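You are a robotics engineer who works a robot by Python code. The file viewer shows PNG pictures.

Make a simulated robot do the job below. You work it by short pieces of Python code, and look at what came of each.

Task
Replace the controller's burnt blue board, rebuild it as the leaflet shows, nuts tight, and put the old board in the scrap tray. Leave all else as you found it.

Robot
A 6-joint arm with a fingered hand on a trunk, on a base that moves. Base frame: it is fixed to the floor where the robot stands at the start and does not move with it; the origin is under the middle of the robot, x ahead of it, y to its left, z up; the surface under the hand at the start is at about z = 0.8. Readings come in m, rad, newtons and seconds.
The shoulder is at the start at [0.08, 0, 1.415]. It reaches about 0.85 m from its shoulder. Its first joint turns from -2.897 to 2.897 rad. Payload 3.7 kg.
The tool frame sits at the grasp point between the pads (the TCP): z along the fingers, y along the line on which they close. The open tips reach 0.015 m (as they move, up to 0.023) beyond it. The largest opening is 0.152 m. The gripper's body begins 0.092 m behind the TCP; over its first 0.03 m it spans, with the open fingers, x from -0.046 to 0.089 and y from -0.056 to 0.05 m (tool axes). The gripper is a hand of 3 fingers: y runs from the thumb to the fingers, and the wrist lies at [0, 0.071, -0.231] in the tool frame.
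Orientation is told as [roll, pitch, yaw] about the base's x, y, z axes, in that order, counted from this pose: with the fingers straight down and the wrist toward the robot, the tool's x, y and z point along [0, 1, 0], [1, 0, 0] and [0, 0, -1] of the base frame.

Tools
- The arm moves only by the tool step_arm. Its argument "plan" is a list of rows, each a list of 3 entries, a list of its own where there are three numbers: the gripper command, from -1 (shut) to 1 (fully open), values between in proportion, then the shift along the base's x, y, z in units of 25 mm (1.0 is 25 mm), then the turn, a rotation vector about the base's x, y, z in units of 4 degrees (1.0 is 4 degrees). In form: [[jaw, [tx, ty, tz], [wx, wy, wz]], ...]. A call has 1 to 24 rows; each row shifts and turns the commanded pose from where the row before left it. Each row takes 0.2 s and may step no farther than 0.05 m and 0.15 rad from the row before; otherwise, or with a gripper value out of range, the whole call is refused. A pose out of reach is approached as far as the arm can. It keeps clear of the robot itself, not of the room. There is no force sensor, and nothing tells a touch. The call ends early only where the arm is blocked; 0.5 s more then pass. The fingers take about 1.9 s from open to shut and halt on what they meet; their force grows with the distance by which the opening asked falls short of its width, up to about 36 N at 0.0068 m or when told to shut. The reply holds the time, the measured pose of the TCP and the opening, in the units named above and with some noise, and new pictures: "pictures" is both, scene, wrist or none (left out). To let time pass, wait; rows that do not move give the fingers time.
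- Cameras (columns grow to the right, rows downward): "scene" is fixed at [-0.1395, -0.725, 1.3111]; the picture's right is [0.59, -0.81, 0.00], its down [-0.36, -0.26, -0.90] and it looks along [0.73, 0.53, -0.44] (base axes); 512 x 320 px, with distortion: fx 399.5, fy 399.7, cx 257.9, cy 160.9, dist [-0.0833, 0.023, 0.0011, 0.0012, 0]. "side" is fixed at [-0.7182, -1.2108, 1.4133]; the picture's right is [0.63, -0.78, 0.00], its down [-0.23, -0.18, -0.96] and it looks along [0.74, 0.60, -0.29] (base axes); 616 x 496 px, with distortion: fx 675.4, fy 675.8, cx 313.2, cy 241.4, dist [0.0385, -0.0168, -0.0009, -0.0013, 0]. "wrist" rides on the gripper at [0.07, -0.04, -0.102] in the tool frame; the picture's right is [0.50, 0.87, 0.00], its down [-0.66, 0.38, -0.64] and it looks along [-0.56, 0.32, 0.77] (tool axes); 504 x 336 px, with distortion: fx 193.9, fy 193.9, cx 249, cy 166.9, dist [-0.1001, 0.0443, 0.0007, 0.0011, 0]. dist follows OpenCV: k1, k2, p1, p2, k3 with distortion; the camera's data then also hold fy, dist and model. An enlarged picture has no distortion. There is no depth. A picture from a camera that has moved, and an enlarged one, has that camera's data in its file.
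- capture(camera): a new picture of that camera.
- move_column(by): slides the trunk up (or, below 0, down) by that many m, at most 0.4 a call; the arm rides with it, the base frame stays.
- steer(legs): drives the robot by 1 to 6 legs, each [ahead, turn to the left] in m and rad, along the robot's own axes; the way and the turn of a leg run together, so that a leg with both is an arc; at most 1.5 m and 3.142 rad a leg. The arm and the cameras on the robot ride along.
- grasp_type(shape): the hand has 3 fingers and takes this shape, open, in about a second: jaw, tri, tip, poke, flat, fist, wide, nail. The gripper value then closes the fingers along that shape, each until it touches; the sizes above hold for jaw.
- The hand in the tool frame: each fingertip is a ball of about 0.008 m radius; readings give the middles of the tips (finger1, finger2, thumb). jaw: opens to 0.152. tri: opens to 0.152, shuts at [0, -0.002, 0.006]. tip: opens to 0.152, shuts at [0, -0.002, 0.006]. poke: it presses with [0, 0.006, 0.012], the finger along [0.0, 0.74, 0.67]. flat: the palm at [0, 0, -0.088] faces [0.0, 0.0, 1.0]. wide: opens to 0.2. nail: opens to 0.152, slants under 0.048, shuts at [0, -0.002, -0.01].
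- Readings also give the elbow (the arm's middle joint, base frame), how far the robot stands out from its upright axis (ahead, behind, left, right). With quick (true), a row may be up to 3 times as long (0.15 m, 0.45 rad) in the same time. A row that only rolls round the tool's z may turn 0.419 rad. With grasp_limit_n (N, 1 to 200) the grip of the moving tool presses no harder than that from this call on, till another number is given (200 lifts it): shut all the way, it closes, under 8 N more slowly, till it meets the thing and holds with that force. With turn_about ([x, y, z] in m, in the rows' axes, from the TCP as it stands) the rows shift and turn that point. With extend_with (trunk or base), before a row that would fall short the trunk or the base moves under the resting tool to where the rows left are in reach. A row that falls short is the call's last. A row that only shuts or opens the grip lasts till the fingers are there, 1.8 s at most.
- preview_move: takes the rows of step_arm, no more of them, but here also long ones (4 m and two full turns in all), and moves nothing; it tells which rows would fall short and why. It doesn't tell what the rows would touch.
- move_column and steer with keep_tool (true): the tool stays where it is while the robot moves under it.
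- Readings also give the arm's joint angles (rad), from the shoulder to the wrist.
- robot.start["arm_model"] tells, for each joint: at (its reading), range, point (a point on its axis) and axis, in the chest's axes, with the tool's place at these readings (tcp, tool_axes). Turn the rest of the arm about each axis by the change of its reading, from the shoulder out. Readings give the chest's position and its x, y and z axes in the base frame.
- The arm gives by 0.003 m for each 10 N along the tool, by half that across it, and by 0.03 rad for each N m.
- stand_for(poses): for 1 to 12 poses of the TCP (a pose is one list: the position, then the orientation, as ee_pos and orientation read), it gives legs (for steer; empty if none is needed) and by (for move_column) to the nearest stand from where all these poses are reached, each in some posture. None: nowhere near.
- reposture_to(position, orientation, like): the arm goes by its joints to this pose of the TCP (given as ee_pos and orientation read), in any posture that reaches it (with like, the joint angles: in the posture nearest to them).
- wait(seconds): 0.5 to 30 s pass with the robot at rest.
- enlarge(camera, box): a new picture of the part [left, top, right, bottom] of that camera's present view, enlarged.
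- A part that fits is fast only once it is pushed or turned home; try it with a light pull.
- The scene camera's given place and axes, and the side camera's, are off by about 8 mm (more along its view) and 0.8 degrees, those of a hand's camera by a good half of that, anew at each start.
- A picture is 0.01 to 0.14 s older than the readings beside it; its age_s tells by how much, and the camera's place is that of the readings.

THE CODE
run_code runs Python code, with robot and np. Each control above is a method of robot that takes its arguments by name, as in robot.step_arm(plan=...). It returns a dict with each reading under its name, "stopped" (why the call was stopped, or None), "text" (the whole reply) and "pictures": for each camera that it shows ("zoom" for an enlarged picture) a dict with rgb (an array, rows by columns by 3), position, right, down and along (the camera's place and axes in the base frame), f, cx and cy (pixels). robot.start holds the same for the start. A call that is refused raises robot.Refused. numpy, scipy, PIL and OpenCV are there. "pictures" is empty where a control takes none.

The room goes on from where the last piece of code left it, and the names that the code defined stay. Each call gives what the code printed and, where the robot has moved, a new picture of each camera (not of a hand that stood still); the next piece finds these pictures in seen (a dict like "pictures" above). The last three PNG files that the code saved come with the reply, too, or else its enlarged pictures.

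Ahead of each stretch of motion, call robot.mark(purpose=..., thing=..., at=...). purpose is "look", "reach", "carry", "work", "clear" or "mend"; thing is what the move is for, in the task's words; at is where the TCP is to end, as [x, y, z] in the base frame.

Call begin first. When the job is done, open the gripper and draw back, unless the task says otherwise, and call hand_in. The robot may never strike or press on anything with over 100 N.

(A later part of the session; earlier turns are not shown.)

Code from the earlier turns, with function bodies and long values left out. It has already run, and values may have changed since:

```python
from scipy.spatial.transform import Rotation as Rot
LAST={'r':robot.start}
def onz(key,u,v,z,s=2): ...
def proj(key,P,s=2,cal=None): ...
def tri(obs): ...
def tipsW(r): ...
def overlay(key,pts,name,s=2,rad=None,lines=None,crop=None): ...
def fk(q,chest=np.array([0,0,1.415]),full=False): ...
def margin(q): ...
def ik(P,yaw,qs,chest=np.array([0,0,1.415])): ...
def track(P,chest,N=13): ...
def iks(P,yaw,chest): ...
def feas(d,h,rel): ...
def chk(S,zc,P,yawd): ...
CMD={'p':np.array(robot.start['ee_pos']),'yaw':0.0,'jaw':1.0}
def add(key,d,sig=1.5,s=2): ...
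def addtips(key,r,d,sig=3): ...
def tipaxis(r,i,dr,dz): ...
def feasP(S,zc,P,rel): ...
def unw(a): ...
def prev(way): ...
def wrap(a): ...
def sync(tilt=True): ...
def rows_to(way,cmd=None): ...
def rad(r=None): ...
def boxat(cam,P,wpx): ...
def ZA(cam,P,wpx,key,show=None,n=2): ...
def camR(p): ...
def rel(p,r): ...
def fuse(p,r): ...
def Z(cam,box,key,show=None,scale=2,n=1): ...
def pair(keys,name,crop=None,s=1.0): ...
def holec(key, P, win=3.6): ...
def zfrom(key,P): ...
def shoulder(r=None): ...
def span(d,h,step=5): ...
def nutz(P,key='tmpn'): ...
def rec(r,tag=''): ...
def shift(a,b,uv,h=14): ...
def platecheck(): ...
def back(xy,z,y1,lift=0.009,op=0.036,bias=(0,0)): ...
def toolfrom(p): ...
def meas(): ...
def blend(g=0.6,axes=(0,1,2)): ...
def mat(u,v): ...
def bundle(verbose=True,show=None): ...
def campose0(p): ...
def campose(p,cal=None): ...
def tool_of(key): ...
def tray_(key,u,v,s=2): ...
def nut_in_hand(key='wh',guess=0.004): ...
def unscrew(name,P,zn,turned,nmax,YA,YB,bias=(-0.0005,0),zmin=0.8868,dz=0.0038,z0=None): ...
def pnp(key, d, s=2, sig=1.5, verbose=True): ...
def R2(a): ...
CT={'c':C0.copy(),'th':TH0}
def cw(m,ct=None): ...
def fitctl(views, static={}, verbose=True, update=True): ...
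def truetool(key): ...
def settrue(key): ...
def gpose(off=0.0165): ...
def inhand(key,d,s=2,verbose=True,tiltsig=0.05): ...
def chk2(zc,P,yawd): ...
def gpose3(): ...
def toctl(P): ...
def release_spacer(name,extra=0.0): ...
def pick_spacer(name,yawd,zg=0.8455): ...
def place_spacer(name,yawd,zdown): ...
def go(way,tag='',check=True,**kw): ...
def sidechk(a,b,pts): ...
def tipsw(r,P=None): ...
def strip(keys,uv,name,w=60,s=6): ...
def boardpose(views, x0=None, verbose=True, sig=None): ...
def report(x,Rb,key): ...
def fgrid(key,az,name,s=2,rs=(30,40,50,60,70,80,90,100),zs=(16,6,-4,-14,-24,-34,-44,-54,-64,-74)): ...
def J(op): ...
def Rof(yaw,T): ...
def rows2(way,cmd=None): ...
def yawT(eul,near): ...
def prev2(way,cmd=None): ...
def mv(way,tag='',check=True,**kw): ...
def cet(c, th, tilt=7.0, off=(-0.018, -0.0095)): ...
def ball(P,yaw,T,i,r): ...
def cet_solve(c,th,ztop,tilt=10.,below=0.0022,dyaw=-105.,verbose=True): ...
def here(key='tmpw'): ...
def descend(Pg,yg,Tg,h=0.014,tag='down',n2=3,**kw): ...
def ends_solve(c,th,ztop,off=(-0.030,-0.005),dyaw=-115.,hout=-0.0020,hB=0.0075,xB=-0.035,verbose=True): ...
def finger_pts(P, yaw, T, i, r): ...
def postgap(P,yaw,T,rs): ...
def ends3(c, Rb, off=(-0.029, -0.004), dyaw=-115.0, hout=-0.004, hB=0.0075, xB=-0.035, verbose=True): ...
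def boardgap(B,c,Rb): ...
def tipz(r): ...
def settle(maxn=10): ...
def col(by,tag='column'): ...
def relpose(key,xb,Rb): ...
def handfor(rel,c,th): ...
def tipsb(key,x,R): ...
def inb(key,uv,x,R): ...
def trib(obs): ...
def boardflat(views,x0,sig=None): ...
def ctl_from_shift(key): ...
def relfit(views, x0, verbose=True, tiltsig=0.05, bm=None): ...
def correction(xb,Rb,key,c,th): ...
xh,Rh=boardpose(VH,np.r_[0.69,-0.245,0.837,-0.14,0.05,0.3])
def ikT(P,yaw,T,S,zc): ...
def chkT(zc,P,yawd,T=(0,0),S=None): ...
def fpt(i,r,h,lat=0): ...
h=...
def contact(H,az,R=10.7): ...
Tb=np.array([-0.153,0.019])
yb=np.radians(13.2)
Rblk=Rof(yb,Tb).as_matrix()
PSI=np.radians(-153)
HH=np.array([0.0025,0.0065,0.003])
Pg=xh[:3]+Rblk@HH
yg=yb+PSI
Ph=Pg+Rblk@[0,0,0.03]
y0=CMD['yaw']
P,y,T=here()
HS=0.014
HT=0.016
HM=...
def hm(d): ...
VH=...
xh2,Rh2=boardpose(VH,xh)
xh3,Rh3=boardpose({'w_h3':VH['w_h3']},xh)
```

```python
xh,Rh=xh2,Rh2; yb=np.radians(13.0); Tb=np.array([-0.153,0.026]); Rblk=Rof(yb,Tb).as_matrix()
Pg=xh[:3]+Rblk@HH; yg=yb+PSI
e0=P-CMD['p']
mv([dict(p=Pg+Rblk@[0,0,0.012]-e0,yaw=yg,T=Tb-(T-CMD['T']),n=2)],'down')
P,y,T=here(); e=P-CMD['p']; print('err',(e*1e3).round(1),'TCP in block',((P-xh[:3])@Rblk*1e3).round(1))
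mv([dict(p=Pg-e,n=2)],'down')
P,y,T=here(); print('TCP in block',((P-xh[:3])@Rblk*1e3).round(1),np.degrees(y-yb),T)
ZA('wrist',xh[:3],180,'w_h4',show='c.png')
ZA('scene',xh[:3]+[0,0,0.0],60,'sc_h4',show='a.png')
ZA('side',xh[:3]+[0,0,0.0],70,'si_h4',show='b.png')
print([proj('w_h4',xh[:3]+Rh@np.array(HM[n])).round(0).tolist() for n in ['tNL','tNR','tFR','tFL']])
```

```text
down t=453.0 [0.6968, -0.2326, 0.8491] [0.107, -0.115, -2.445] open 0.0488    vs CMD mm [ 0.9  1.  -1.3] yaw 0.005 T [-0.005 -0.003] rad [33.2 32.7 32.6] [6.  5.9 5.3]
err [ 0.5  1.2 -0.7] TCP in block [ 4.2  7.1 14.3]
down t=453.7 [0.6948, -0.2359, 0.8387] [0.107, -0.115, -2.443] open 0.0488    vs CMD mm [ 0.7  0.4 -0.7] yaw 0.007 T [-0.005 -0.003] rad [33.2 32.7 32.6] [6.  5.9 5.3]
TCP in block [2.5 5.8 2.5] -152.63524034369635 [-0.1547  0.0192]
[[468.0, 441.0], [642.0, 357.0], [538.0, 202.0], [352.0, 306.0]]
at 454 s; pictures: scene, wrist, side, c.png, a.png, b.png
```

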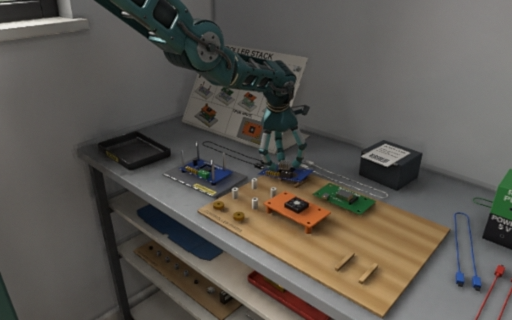

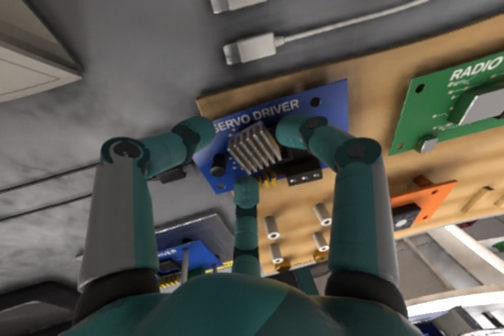

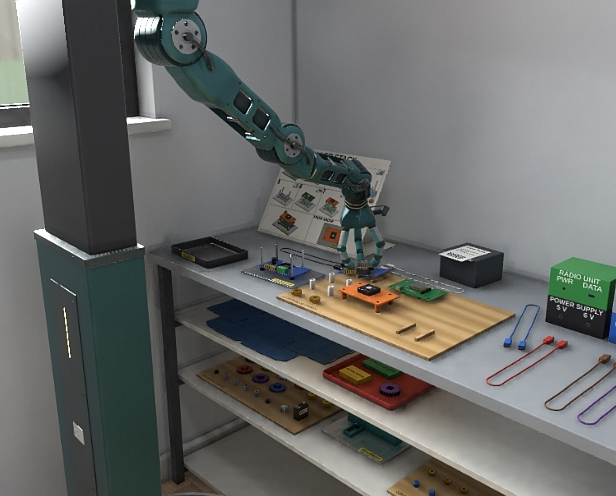

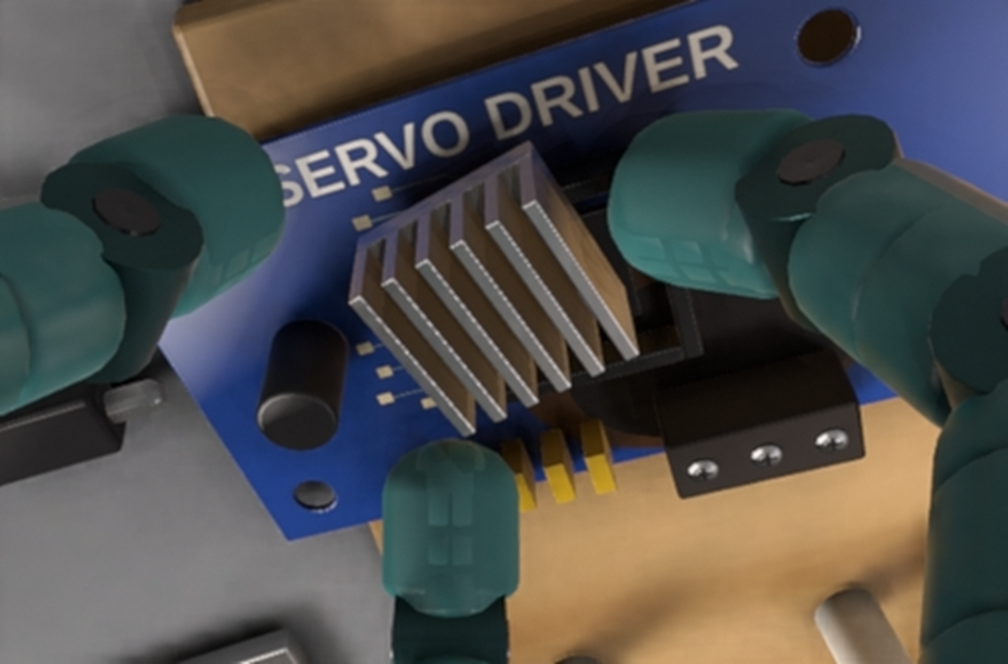

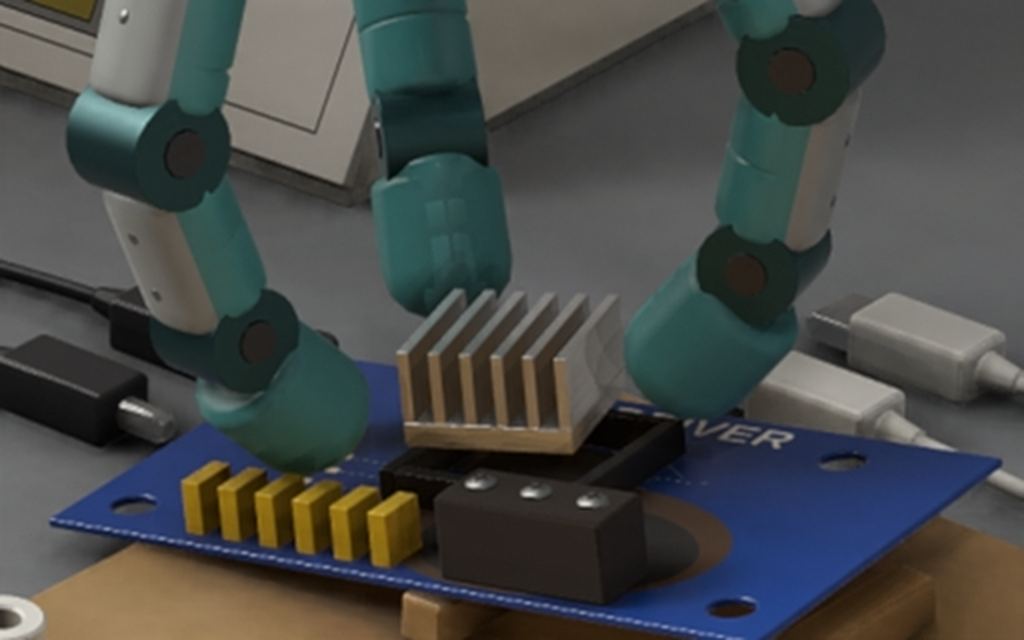

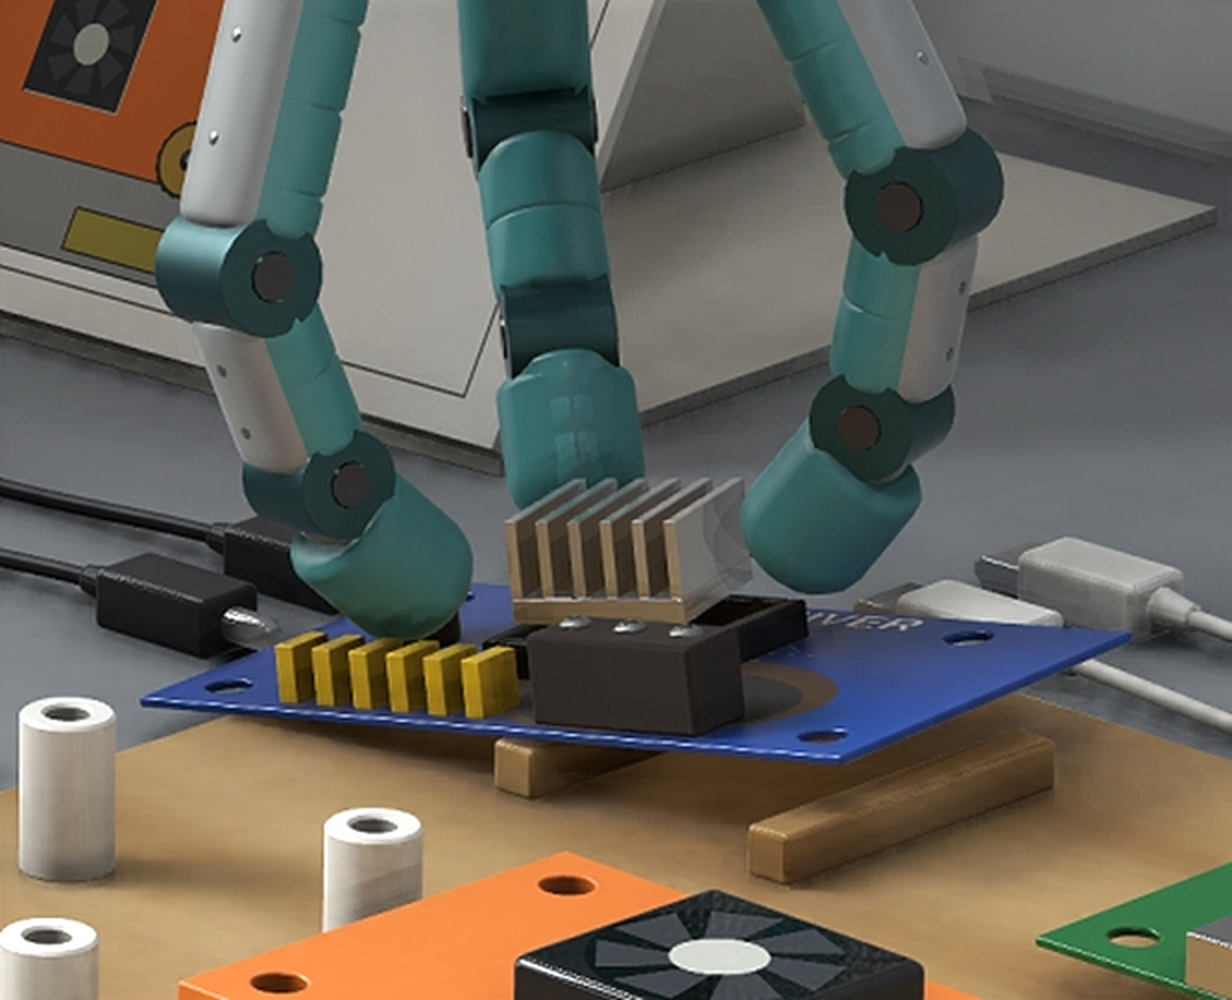

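```python
r=mv([dict(jaw=J(0.022),n=1)],'close',grasp_limit_n=5)
P,y,T=here()
ZA('wrist',xh[:3],180,'w_h5',show='c.png')
ZA('scene',xh[:3]+[0,0,0.0],60,'sc_h5',show='a.png')
ZA('side',xh[:3]+[0,0,0.0],70,'si_h5',show='b.png')
print([proj('w_h5',xh[:3]+Rh@np.array(HM[n])).round(0).tolist() for n in ['tNL','tNR','tFR','tFL']])
```

```text
close t=454.6 [0.6944, -0.2358, 0.8385] [0.105, -0.115, -2.443] open 0.0328    vs CMD mm [ 0.3  0.5 -0.9] yaw 0.007 T [-0.004 -0.002] rad [23.2 24.8 23.4] [4.8 6.6 6.5]
[[468.0, 445.0], [643.0, 362.0], [538.0, 206.0], [352.0, 310.0]]
at 455 s; pictures: scene, wrist, side, c.png, a.png, b.png
```

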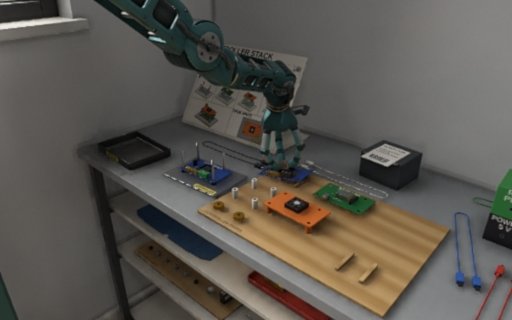

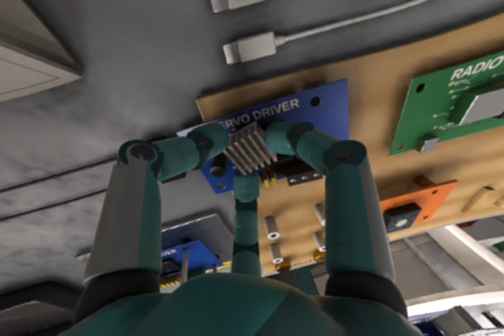

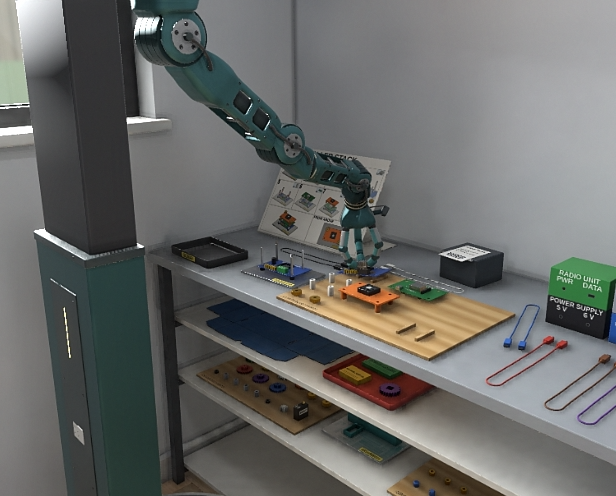

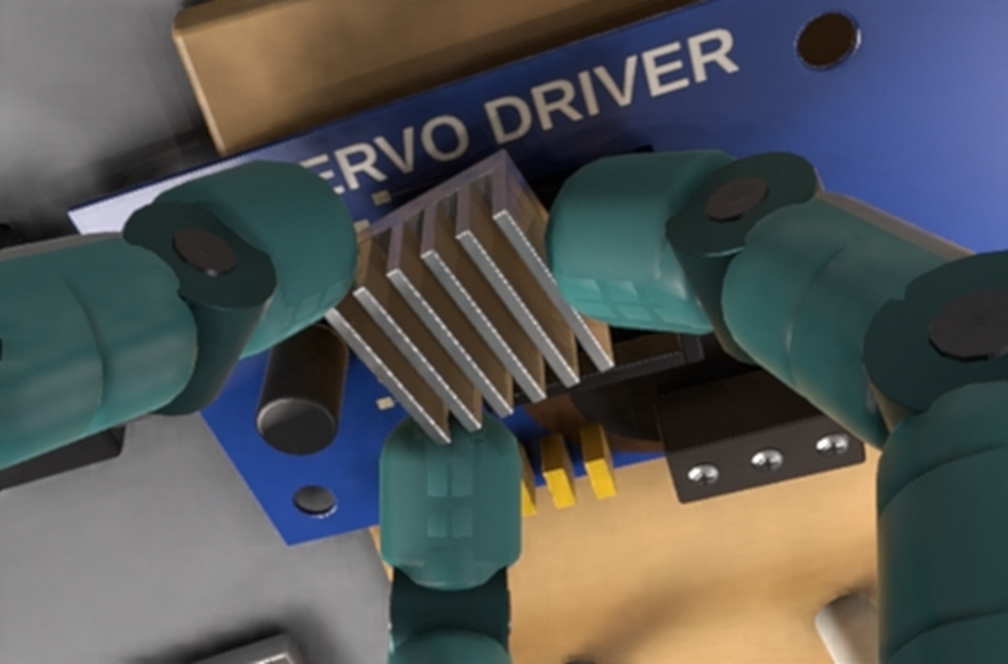

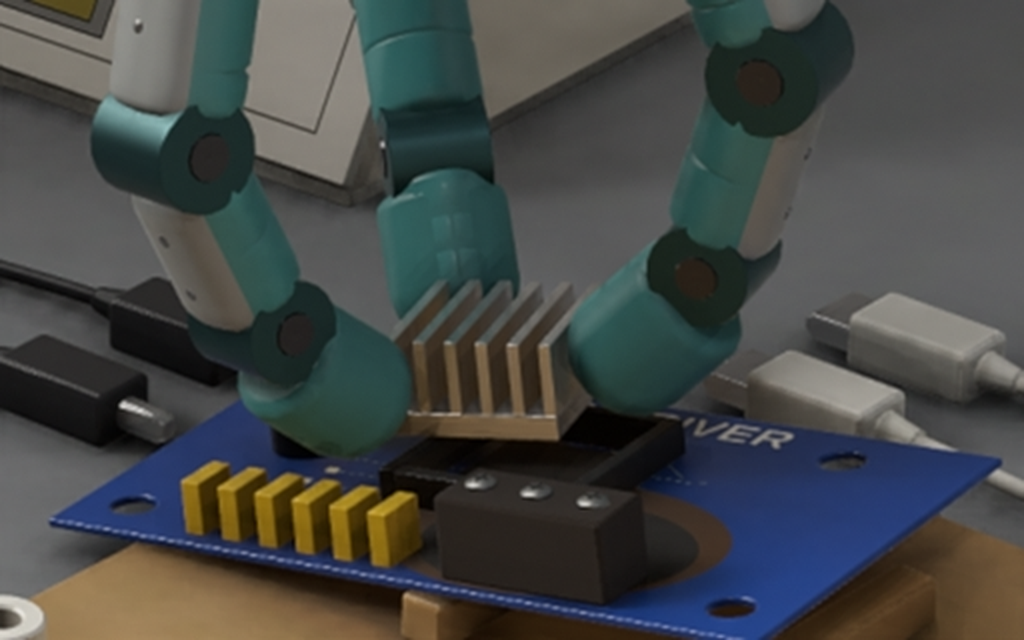

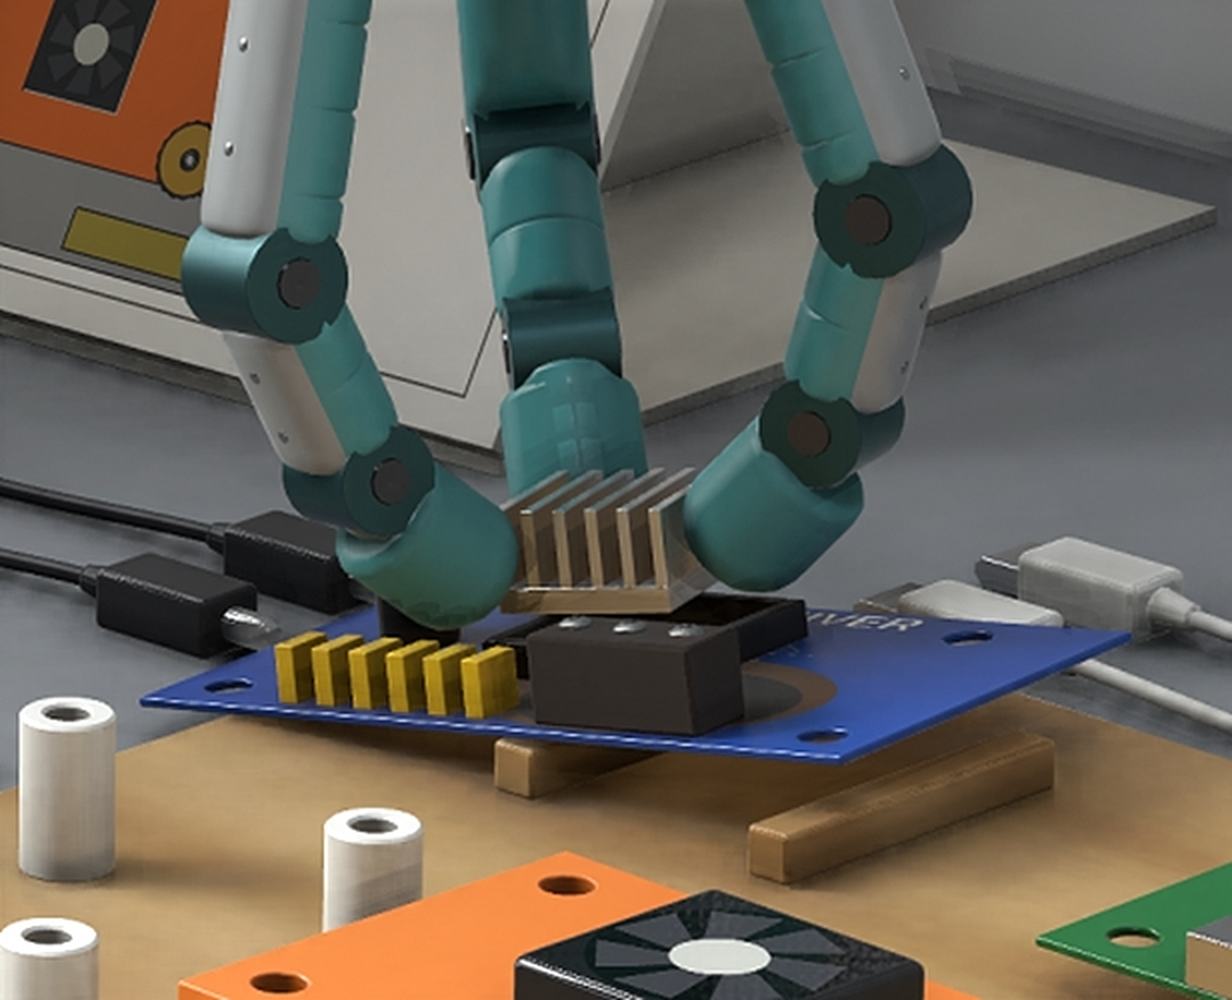

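```python
VH={'w_h5':hm(dict(tFR=(503,211),tNL=(448,445),tNR=(615,365),bFR=(505,150))),
'sc_h5':hm(dict(tNR=(549,346),tFR=(572,284),tFL=(442,281),bNR=(559,440))),
'si_h5':hm(dict(tNR=(660,508),tFR=(697,469),bNR=(670,612),bNL=(500,613)))}
xg,Rg=boardpose(VH,xh)
for k in VH: print(k,[np.round(proj(k,xg[:3]+Rg@np.array(n))-np.array(uv),1).tolist() for n,uv in VH[k].items()])
print('TCP in block',((P-xg[:3])@Rg*1e3).round(1),'hand rot in block',np.degrees((Rot.from_matrix(Rg).inv()*Rof(y,T)).as_euler('xyz')).round(1))
print('tips in block',((tipsw(LAST['r'],P)-xg[:3])@Rg*1e3).round(1))
Z('wrist',[205,110,305,180],'w_h5b',show='c.png',n=2)
```

```text
centre [ 0.6941 -0.238   0.8367] rpy deg [-10.26   4.17  15.17] rms 5.2 sd [0.1  0.08 0.09 0.3  0.35 0.23]
w_h5 [[-5.8, 5.8], [-2.5, 6.4], [-0.5, 3.0], [-6.3, 3.9]]
sc_h5 [[-1.0, -0.9], [22.8, -1.2], [-14.2, 4.9], [0.9, 0.5]]
si_h5 [[-2.2, 0.6], [21.8, -1.8], [1.3, 0.4], [-2.7, 7.8]]
TCP in block [0.9 1.9 1.7] hand rot in block [  -1.6    1.5 -155.2]
tips in block [[ -2.1 -20.9  -3.9]
 [-19.6  16.   -4.6]
 [ 22.3  11.7  -4.1]]
at 455 s; pictures: c.png
```

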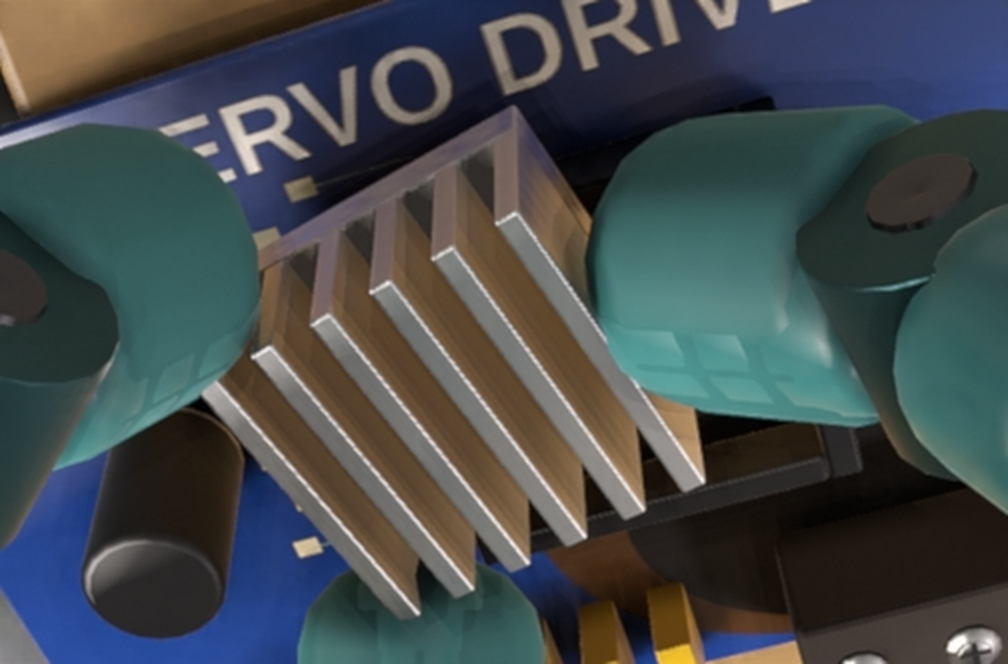

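```python
FW=0.0022; FP=(2*HS-FW)/5
def fin(i,end,side): return (HS if end=='F' else -HS,-HS+i*FP+(FW if side=='L' else 0),0)
FINS={fin(0,'F','R'):(519,211),fin(0,'F','L'):(496,222),fin(1,'F','R'):(453,246),fin(1,'F','L'):(431,258),fin(2,'F','R'):(391,281),fin(2,'F','L'):(369,292),fin(3,'F','R'):(331,315),fin(3,'F','L'):(310,326),fin(4,'F','R'):(271,346),fin(4,'F','L'):(251,357),
fin(0,'N','R'):(705,482),fin(0,'N','L'):(683,492),fin(1,'N','R'):(645,510),fin(1,'N','L'):(624,519),fin(2,'N','R'):(586,537),fin(2,'N','L'):(566,547),fin(3,'N','R'):(529,564),fin(3,'N','L'):(509,573),fin(4,'N','R'):(475,589),fin(4,'N','L'):(455,598),fin(5,'N','R'):(419,614),fin(5,'N','L'):(400,621),HM['bFR']:(516,106)}
VH={'w_h5b':FINS,'sc_h5':{HM['tNR']:(549,346),fin(1,'F','R'):(572,284),fin(5,'F','R'):(448,281),HM['bNR']:(559,440)},
'si_h5':{HM['tNR']:(660,508),fin(1,'F','R'):(697,469),HM['bNR']:(670,612),HM['bNL']:(500,613)}}
for V in [VH,{'w_h5b':FINS}]:
    xg,Rg=boardpose(V,xh)
    for k in V: print(k,[np.round(proj(k,xg[:3]+Rg@np.array(n))-np.array(uv),1).tolist() for n,uv in V[k].items()])
    Pw,Ew=truetool('w_h5b')
    print('TCP in block',((Pw-xg[:3])@Rg*1e3).round(1),'hand rot in block',np.degrees((Rot.from_matrix(Rg).inv()*Rot.from_euler('xyz',Ew)).as_euler('xyz')).round(1))
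    print('tips in block',((tipsw(LAST['r'],Pw)-xg[:3])@Rg*1e3).round(1).tolist())
```

```text
centre [ 0.6951 -0.2385  0.8371] rpy deg [-8.93  3.19 12.32] rms 1.3 sd [0.05 0.02 0.07 0.2  0.17 0.09]
w_h5b [[-0.1, -0.4], [-4.5, 3.5], [2.1, -0.7], [-2.5, 1.7], [2.2, -2.1], [-1.7, 0.9], [2.0, -3.4], [-2.1, -0.7], [3.5, -2.6], [-1.0, -0.3], [0.3, 0.6], [-3.1, 2.4], [1.1, 0.0], [-2.7, 2.5], [2.3, -0.3], [-1.9, 0.9], [3.0, -1.2], [-0.6, 0.7], [2.1, -0.8], [-1.0, 0.8], [4.5, -1.0], [1.0, 2.4], [-1.6, -2.9]]
sc_h5 [[-0.6, 0.1], [1.1, -2.4], [3.6, -2.6], [-1.0, 1.1]]
si_h5 [[-1.7, 1.9], [-0.4, -1.9], [-0.5, 1.5], [-1.5, 1.9]]
TCP in block [-0.2  2.7  1.4] hand rot in block [  -0.4    0.4 -152.2]
tips in block [[-2.0, -20.4, -3.6], [-21.4, 15.5, -5.1], [20.7, 13.4, -4.9]]
centre [ 0.6953 -0.2385  0.8373] rpy deg [-8.59  2.73 12.19] rms 1.3 sd [0.17 0.03 0.25 0.26 0.25 0.09]
w_h5b [[1.0, -0.3], [-3.5, 3.6], [3.0, -0.6], [-1.8, 1.9], [2.8, -1.8], [-1.3, 1.3], [2.2, -3.0], [-2.1, -0.2], [3.3, -2.0], [-1.3, 0.4], [0.3, 0.0], [-3.2, 1.8], [0.9, -0.4], [-2.9, 2.1], [2.0, -0.6], [-2.2, 0.7], [2.6, -1.4], [-1.1, 0.6], [1.5, -0.8], [-1.6, 0.9], [3.7, -0.9], [0.1, 2.6], [-2.5, -3.7]]
TCP in block [-0.3  2.8  1.2] hand rot in block [  -0.3   -0.1 -152. ]
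tips in block [[-2.1, -20.3, -3.7], [-21.6, 15.5, -5.3], [20.5, 13.5, -5.4]]
at 455 s; pictures: none, as the robot has not moved
```

```python
FW=0.002; FP=(2*HS-FW)/5
VN={'sc_fr':dict(cFR=(671,635)),'si_fr':dict(cFL=(47,510),cFR=(759,733),cBR=(1163,580)),'w_fr':dict(cBR=(972,362))}
Rc=Rot.from_rotvec([0,0,CT['th']]).as_matrix(); Cb=np.r_[CT['c'],0.8194]
def inb(Pt): return ((np.array(Pt)-Cb)@Rc*1e3).round(1)
for k,d in VN.items():
    for n,uv in d.items(): print(k,n,inb(onz(k,*uv,0.8194)))
print('frame far-left outer top',*[(inb(a),b) for a,b in [tri([('sc_fr',529,237),('si_fr',619,434),('w_fr',434,183)])]])
print('frame near-left outer top',*[(inb(a),b) for a,b in [tri([('sc_fr',335,332),('si_fr',433,498),('w_fr',290,406)])]])
print('frame far-right outer top',*[(inb(a),b) for a,b in [tri([('sc_fr',716,309),('si_fr',809,486)])]])
for n,k,uv in [('inner FL','w_fr',(441,220)),('inner NL','w_fr',(312,403)),('inner FL','sc_fr',(528,252)),('inner FL','si_fr',(621,445)),('outer FL','w_fr',(434,183)),('outer NL','w_fr',(290,406)),('outer FR','sc_fr',(716,309)),('outer FR','si_fr',(809,486))]: print(n,k,inb(onz(k,*uv,0.8254)))
print('pin6 top far-left',*[(inb(a),b) for a,b in [tri([('sc_fr',140,295),('si_fr',240,462),('w_fr',108,409)])]])
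print('pin6 top near-left',*[(inb(a),b) for a,b in [tri([('sc_fr',90,319),('si_fr',192,477),('w_fr',76,460)])]])
print('pin1 top far-right',*[(inb(a),b) for a,b in [tri([('sc_fr',350,380),('si_fr',448,523),('w_fr',334,519)])]])
print('pin1 top near-right',*[(inb(a),b) for a,b in [tri([('sc_fr',300,406),('si_fr',399,541),('w_fr',304,570)])]])
def fr(s,z,c=(0.004,0)): return [Cb+Rc@np.array([c[0]+a*s,c[1]+b*s,z]) for a,b in [(1,1),(1,-1),(-1,-1),(-1,1),(1,1)]]
def bx(x0,x1,y0,y1,z): return [Cb+Rc@np.array([a,b,z]) for a,b in [(x0,y0),(x0,y1),(x1,y1),(x1,y0),(x0,y0)]]
for k,n in [('sc_fr','a.png'),('si_fr','b.png'),('w_fr','c.png')]: overlay(k,[],n,lines=[fr(0.0175,0.006),fr(0.015,0.006),bx(-0.0345,-0.026,0.002,0.040,0.0095)])
```

```text
sc_fr cFR [-36.9 -64.9   0. ]
si_fr cFL [-37.6  64.4   0. ]
si_fr cFR [-37.7 -65.5   0. ]
si_fr cBR [ 39.  -64.4   0. ]
w_fr cBR [ 38.3 -64.    0. ]
frame far-left outer top (array([22.8, 18.3,  5.4]), [np.float64(0.7), np.float64(0.22), np.float64(0.86)])
frame near-left outer top (array([-13.4,  17.2,   6.2]), [np.float64(0.22), np.float64(0.41), np.float64(0.62)])
frame far-right outer top (array([ 20.4, -19. ,   7.3]), [np.float64(0.04), np.float64(0.04)])
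inner FL w_fr [18.8 15.5  6. ]
inner NL w_fr [-12.   15.1   6. ]
inner FL sc_fr [19.  13.8  6. ]
inner FL si_fr [18.9 13.9  6. ]
outer FL w_fr [22.4 19.1  6. ]
outer NL w_fr [-14.   17.5   6. ]
outer FR sc_fr [ 22.3 -17.2   6. ]
outer FR si_fr [ 23.2 -16.3   6. ]
pin6 top far-left (array([-25.6,  40. ,   9.1]), [np.float64(0.06), np.float64(0.04), np.float64(0.03)])
pin6 top near-left (array([-34.7,  39.9,   9.4]), [np.float64(0.1), np.float64(0.2), np.float64(0.3)])
pin1 top far-right (array([-24.9,   2.6,   8.8]), [np.float64(0.35), np.float64(0.31), np.float64(0.44)])
pin1 top near-right (array([-34.6,   1.6,   9.2]), [np.float64(0.27), np.float64(0.14), np.float64(0.35)])
at 455 s; pictures: a.png, b.png, c.png
```

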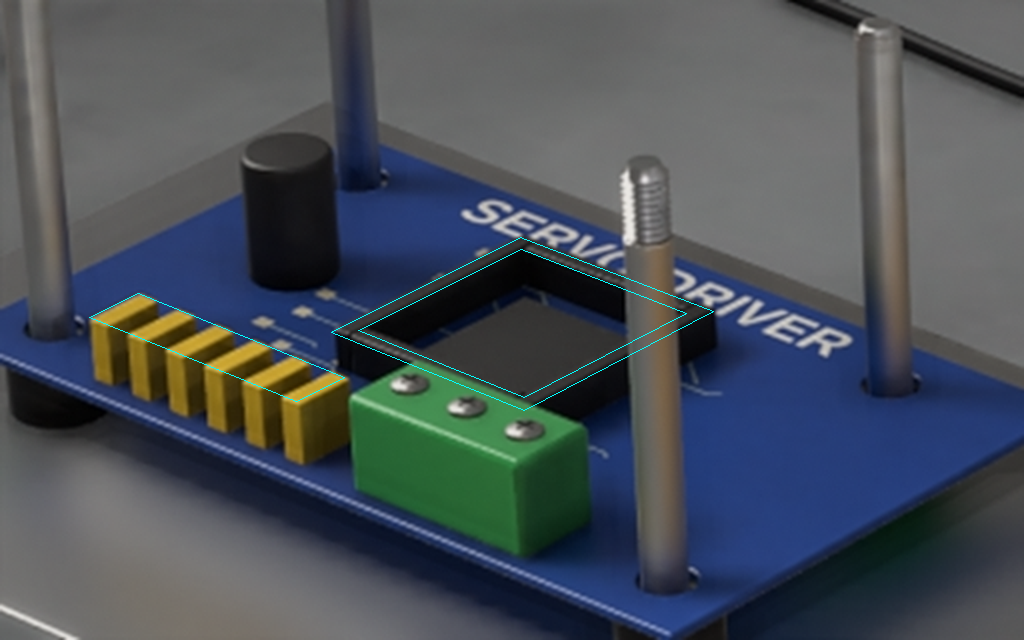

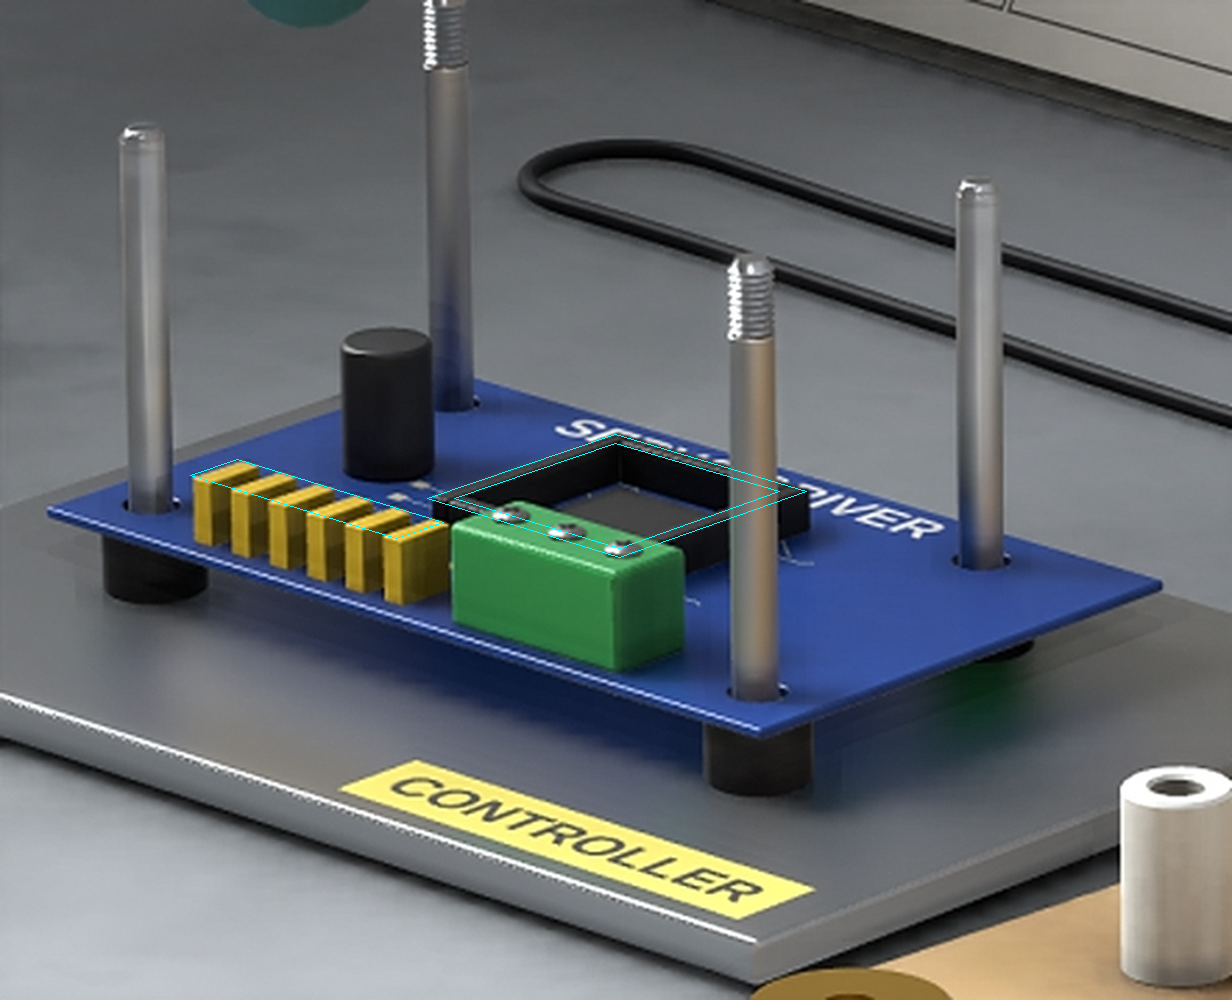

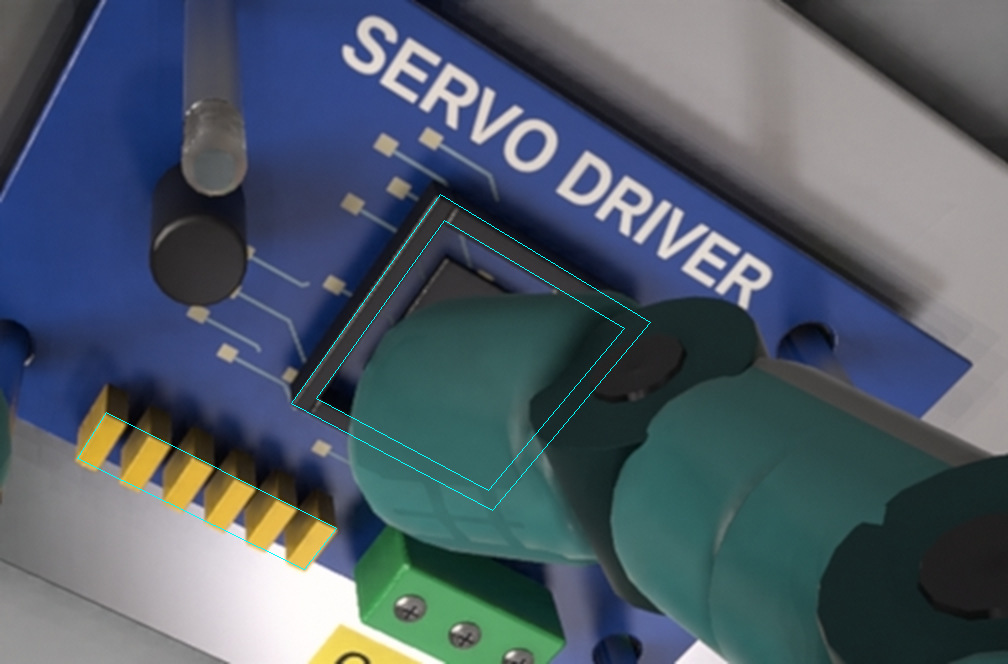

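```python
Rrel=Rot.from_euler('xyz',np.radians([-0.35,0.15,-152.1])); trel=np.array([-0.0003,0.0028,0.0013])
def handforblock(cbase,Rb):
    top=np.array(cbase)+Rb.apply([0,0,HT]); y,T=yawT((Rb*Rrel).as_euler('xyz'),CMD['yaw']); return top+Rb.apply(trel),y,T
Rbt=Rot.from_rotvec([0,0,CT['th']])*Rot.from_rotvec([0,np.radians(3.3),0])
Fc=Cb+Rc@np.array([0.004,0,0.006])
Pt,yt,Tt=handforblock(Fc,Rbt); print(Pt,np.degrees(yt),Tt,chkT(1.408,Pt,np.degrees(yt),Tt),chkT(1.408,Pt+[0,0,0.065],np.degrees(yt),Tt))
robot.mark(purpose='carry',thing='heat sink',at=Pt.tolist())
r=mv([dict(dp=Rblk@[0,0,0.014],n=2)],'lift')
ZA('wrist',CMD['p'],110,'w_h6',show='c.png'); print(rad())
ZA('scene',CMD['p']-[0,0,0.015],80,'sc_h6',show='a.png')
```

```text
[ 0.567  -0.0745  0.8427] -155.3605105985296 [0.0099 0.0577] ok(m0.16 el1.47 err0.0) ok(m0.10 el1.69 err0.0)
lift t=455.6 [0.6953, -0.2327, 0.8538] [0.099, -0.115, -2.45] open 0.0322    vs CMD mm [0.8 1.4 0.6] yaw -0.001 T [0.001 0.003] rad [23.2 24.8 22. ] [4.8 6.6 6.2]
(array([23.2, 24.8, 22. ]), array([4.8, 6.6, 6.2]))
at 456 s; pictures: scene, wrist, side, c.png, a.png
```

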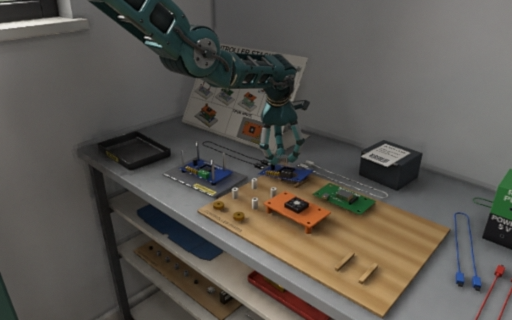

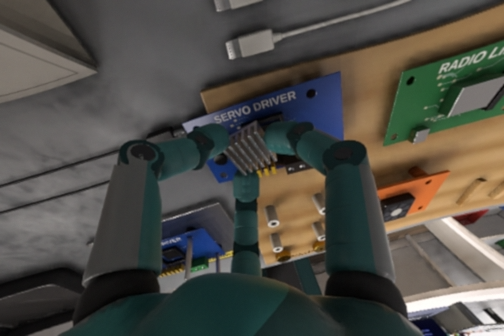

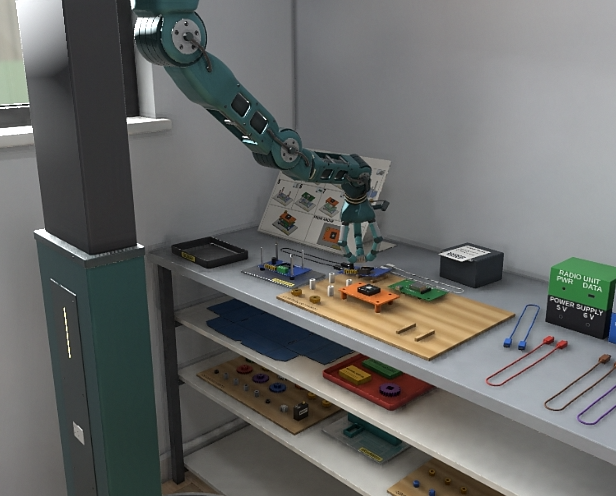

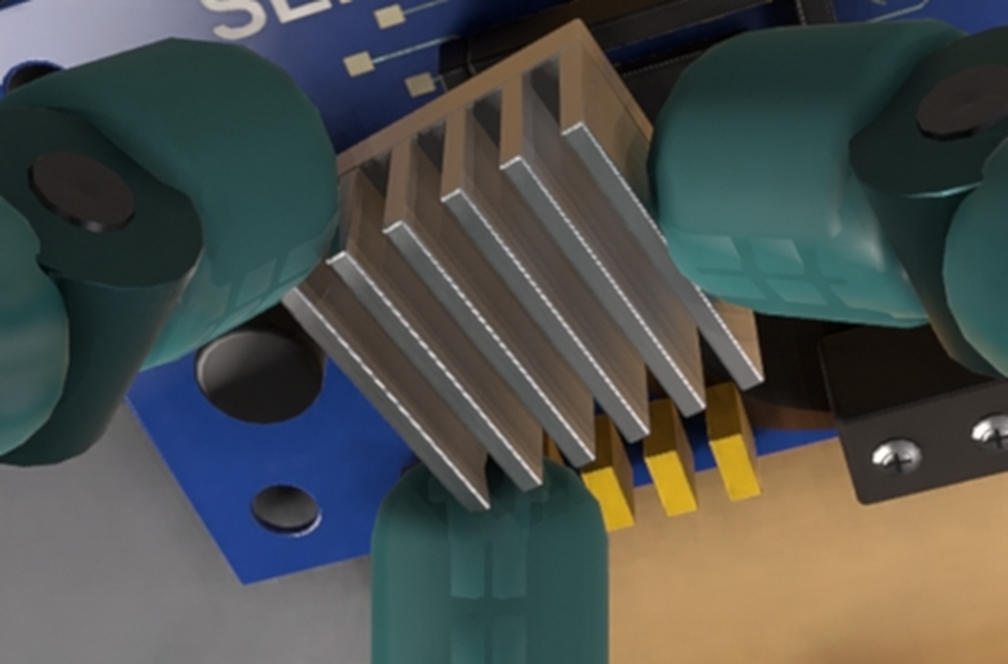

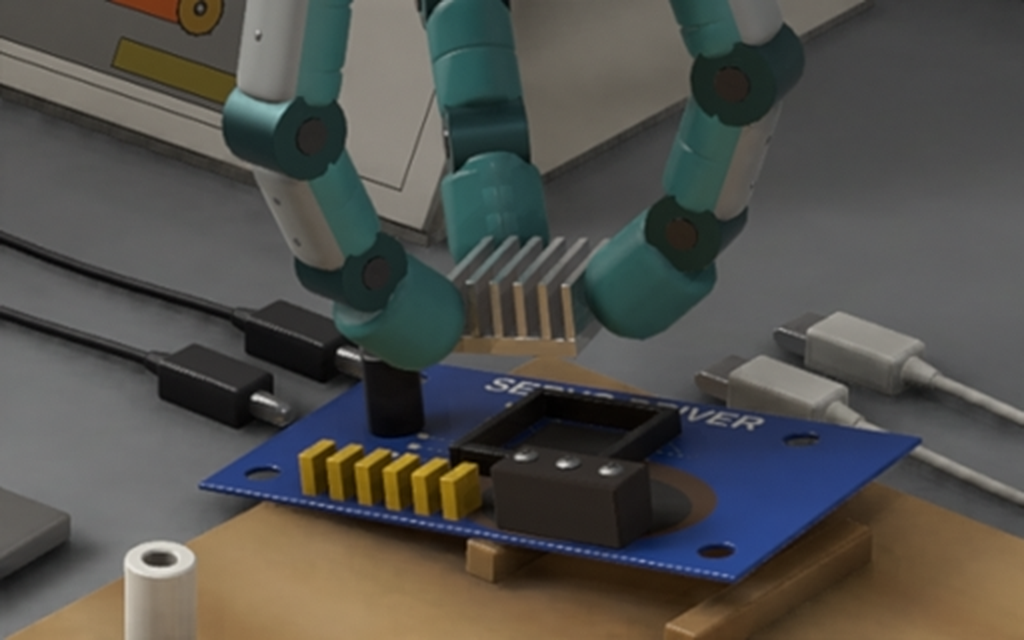

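```python
Z('side',[235,222,338,305],'si_c9'); ctl_from_shift('si_c9')
y0=CMD['yaw']; T0=CMD['T'].copy()
def w(p,s,n): return dict(p=p,yaw=y0+s*(yt-y0),T=T0+s*(Tt-T0),n=n)
r=mv([w([0.688,-0.224,0.872],0.05,1),w([0.66,-0.19,0.9],0.3,2),w([0.595,-0.108,0.91],0.85,4),w([0.572,-0.08,0.905],1,2),w(Pt+[0,0,0.045],1,1),w(Pt+[0,0,0.02],1,2),w(Pt+[0,0,0.012],1,1)],'over frame')
Z('wrist',[185,85,325,185],'w_h7',show='c.png',n=2)
ZA('scene',Fc+[0,0,0.01],50,'sc_h7',show='a.png')
ZA('side',Fc+[0,0,0.01],60,'si_h7',show='b.png')
```

```text
shift mm [ 0.55 -0.21] deg 0.27 res [ 0.03  0.16 -0.07 -0.1   0.04 -0.04]
over frame t=458.7 [0.5671, -0.0732, 0.8525] [-0.036, -0.053, -2.706] open 0.0323    vs CMD mm [ 0.1  1.3 -2.2] yaw 0.005 T [0.    0.006] rad [23.2 24.8 22. ] [4.8 6.6 6.2]
at 459 s; pictures: scene, wrist, side, c.png, a.png, b.png
```

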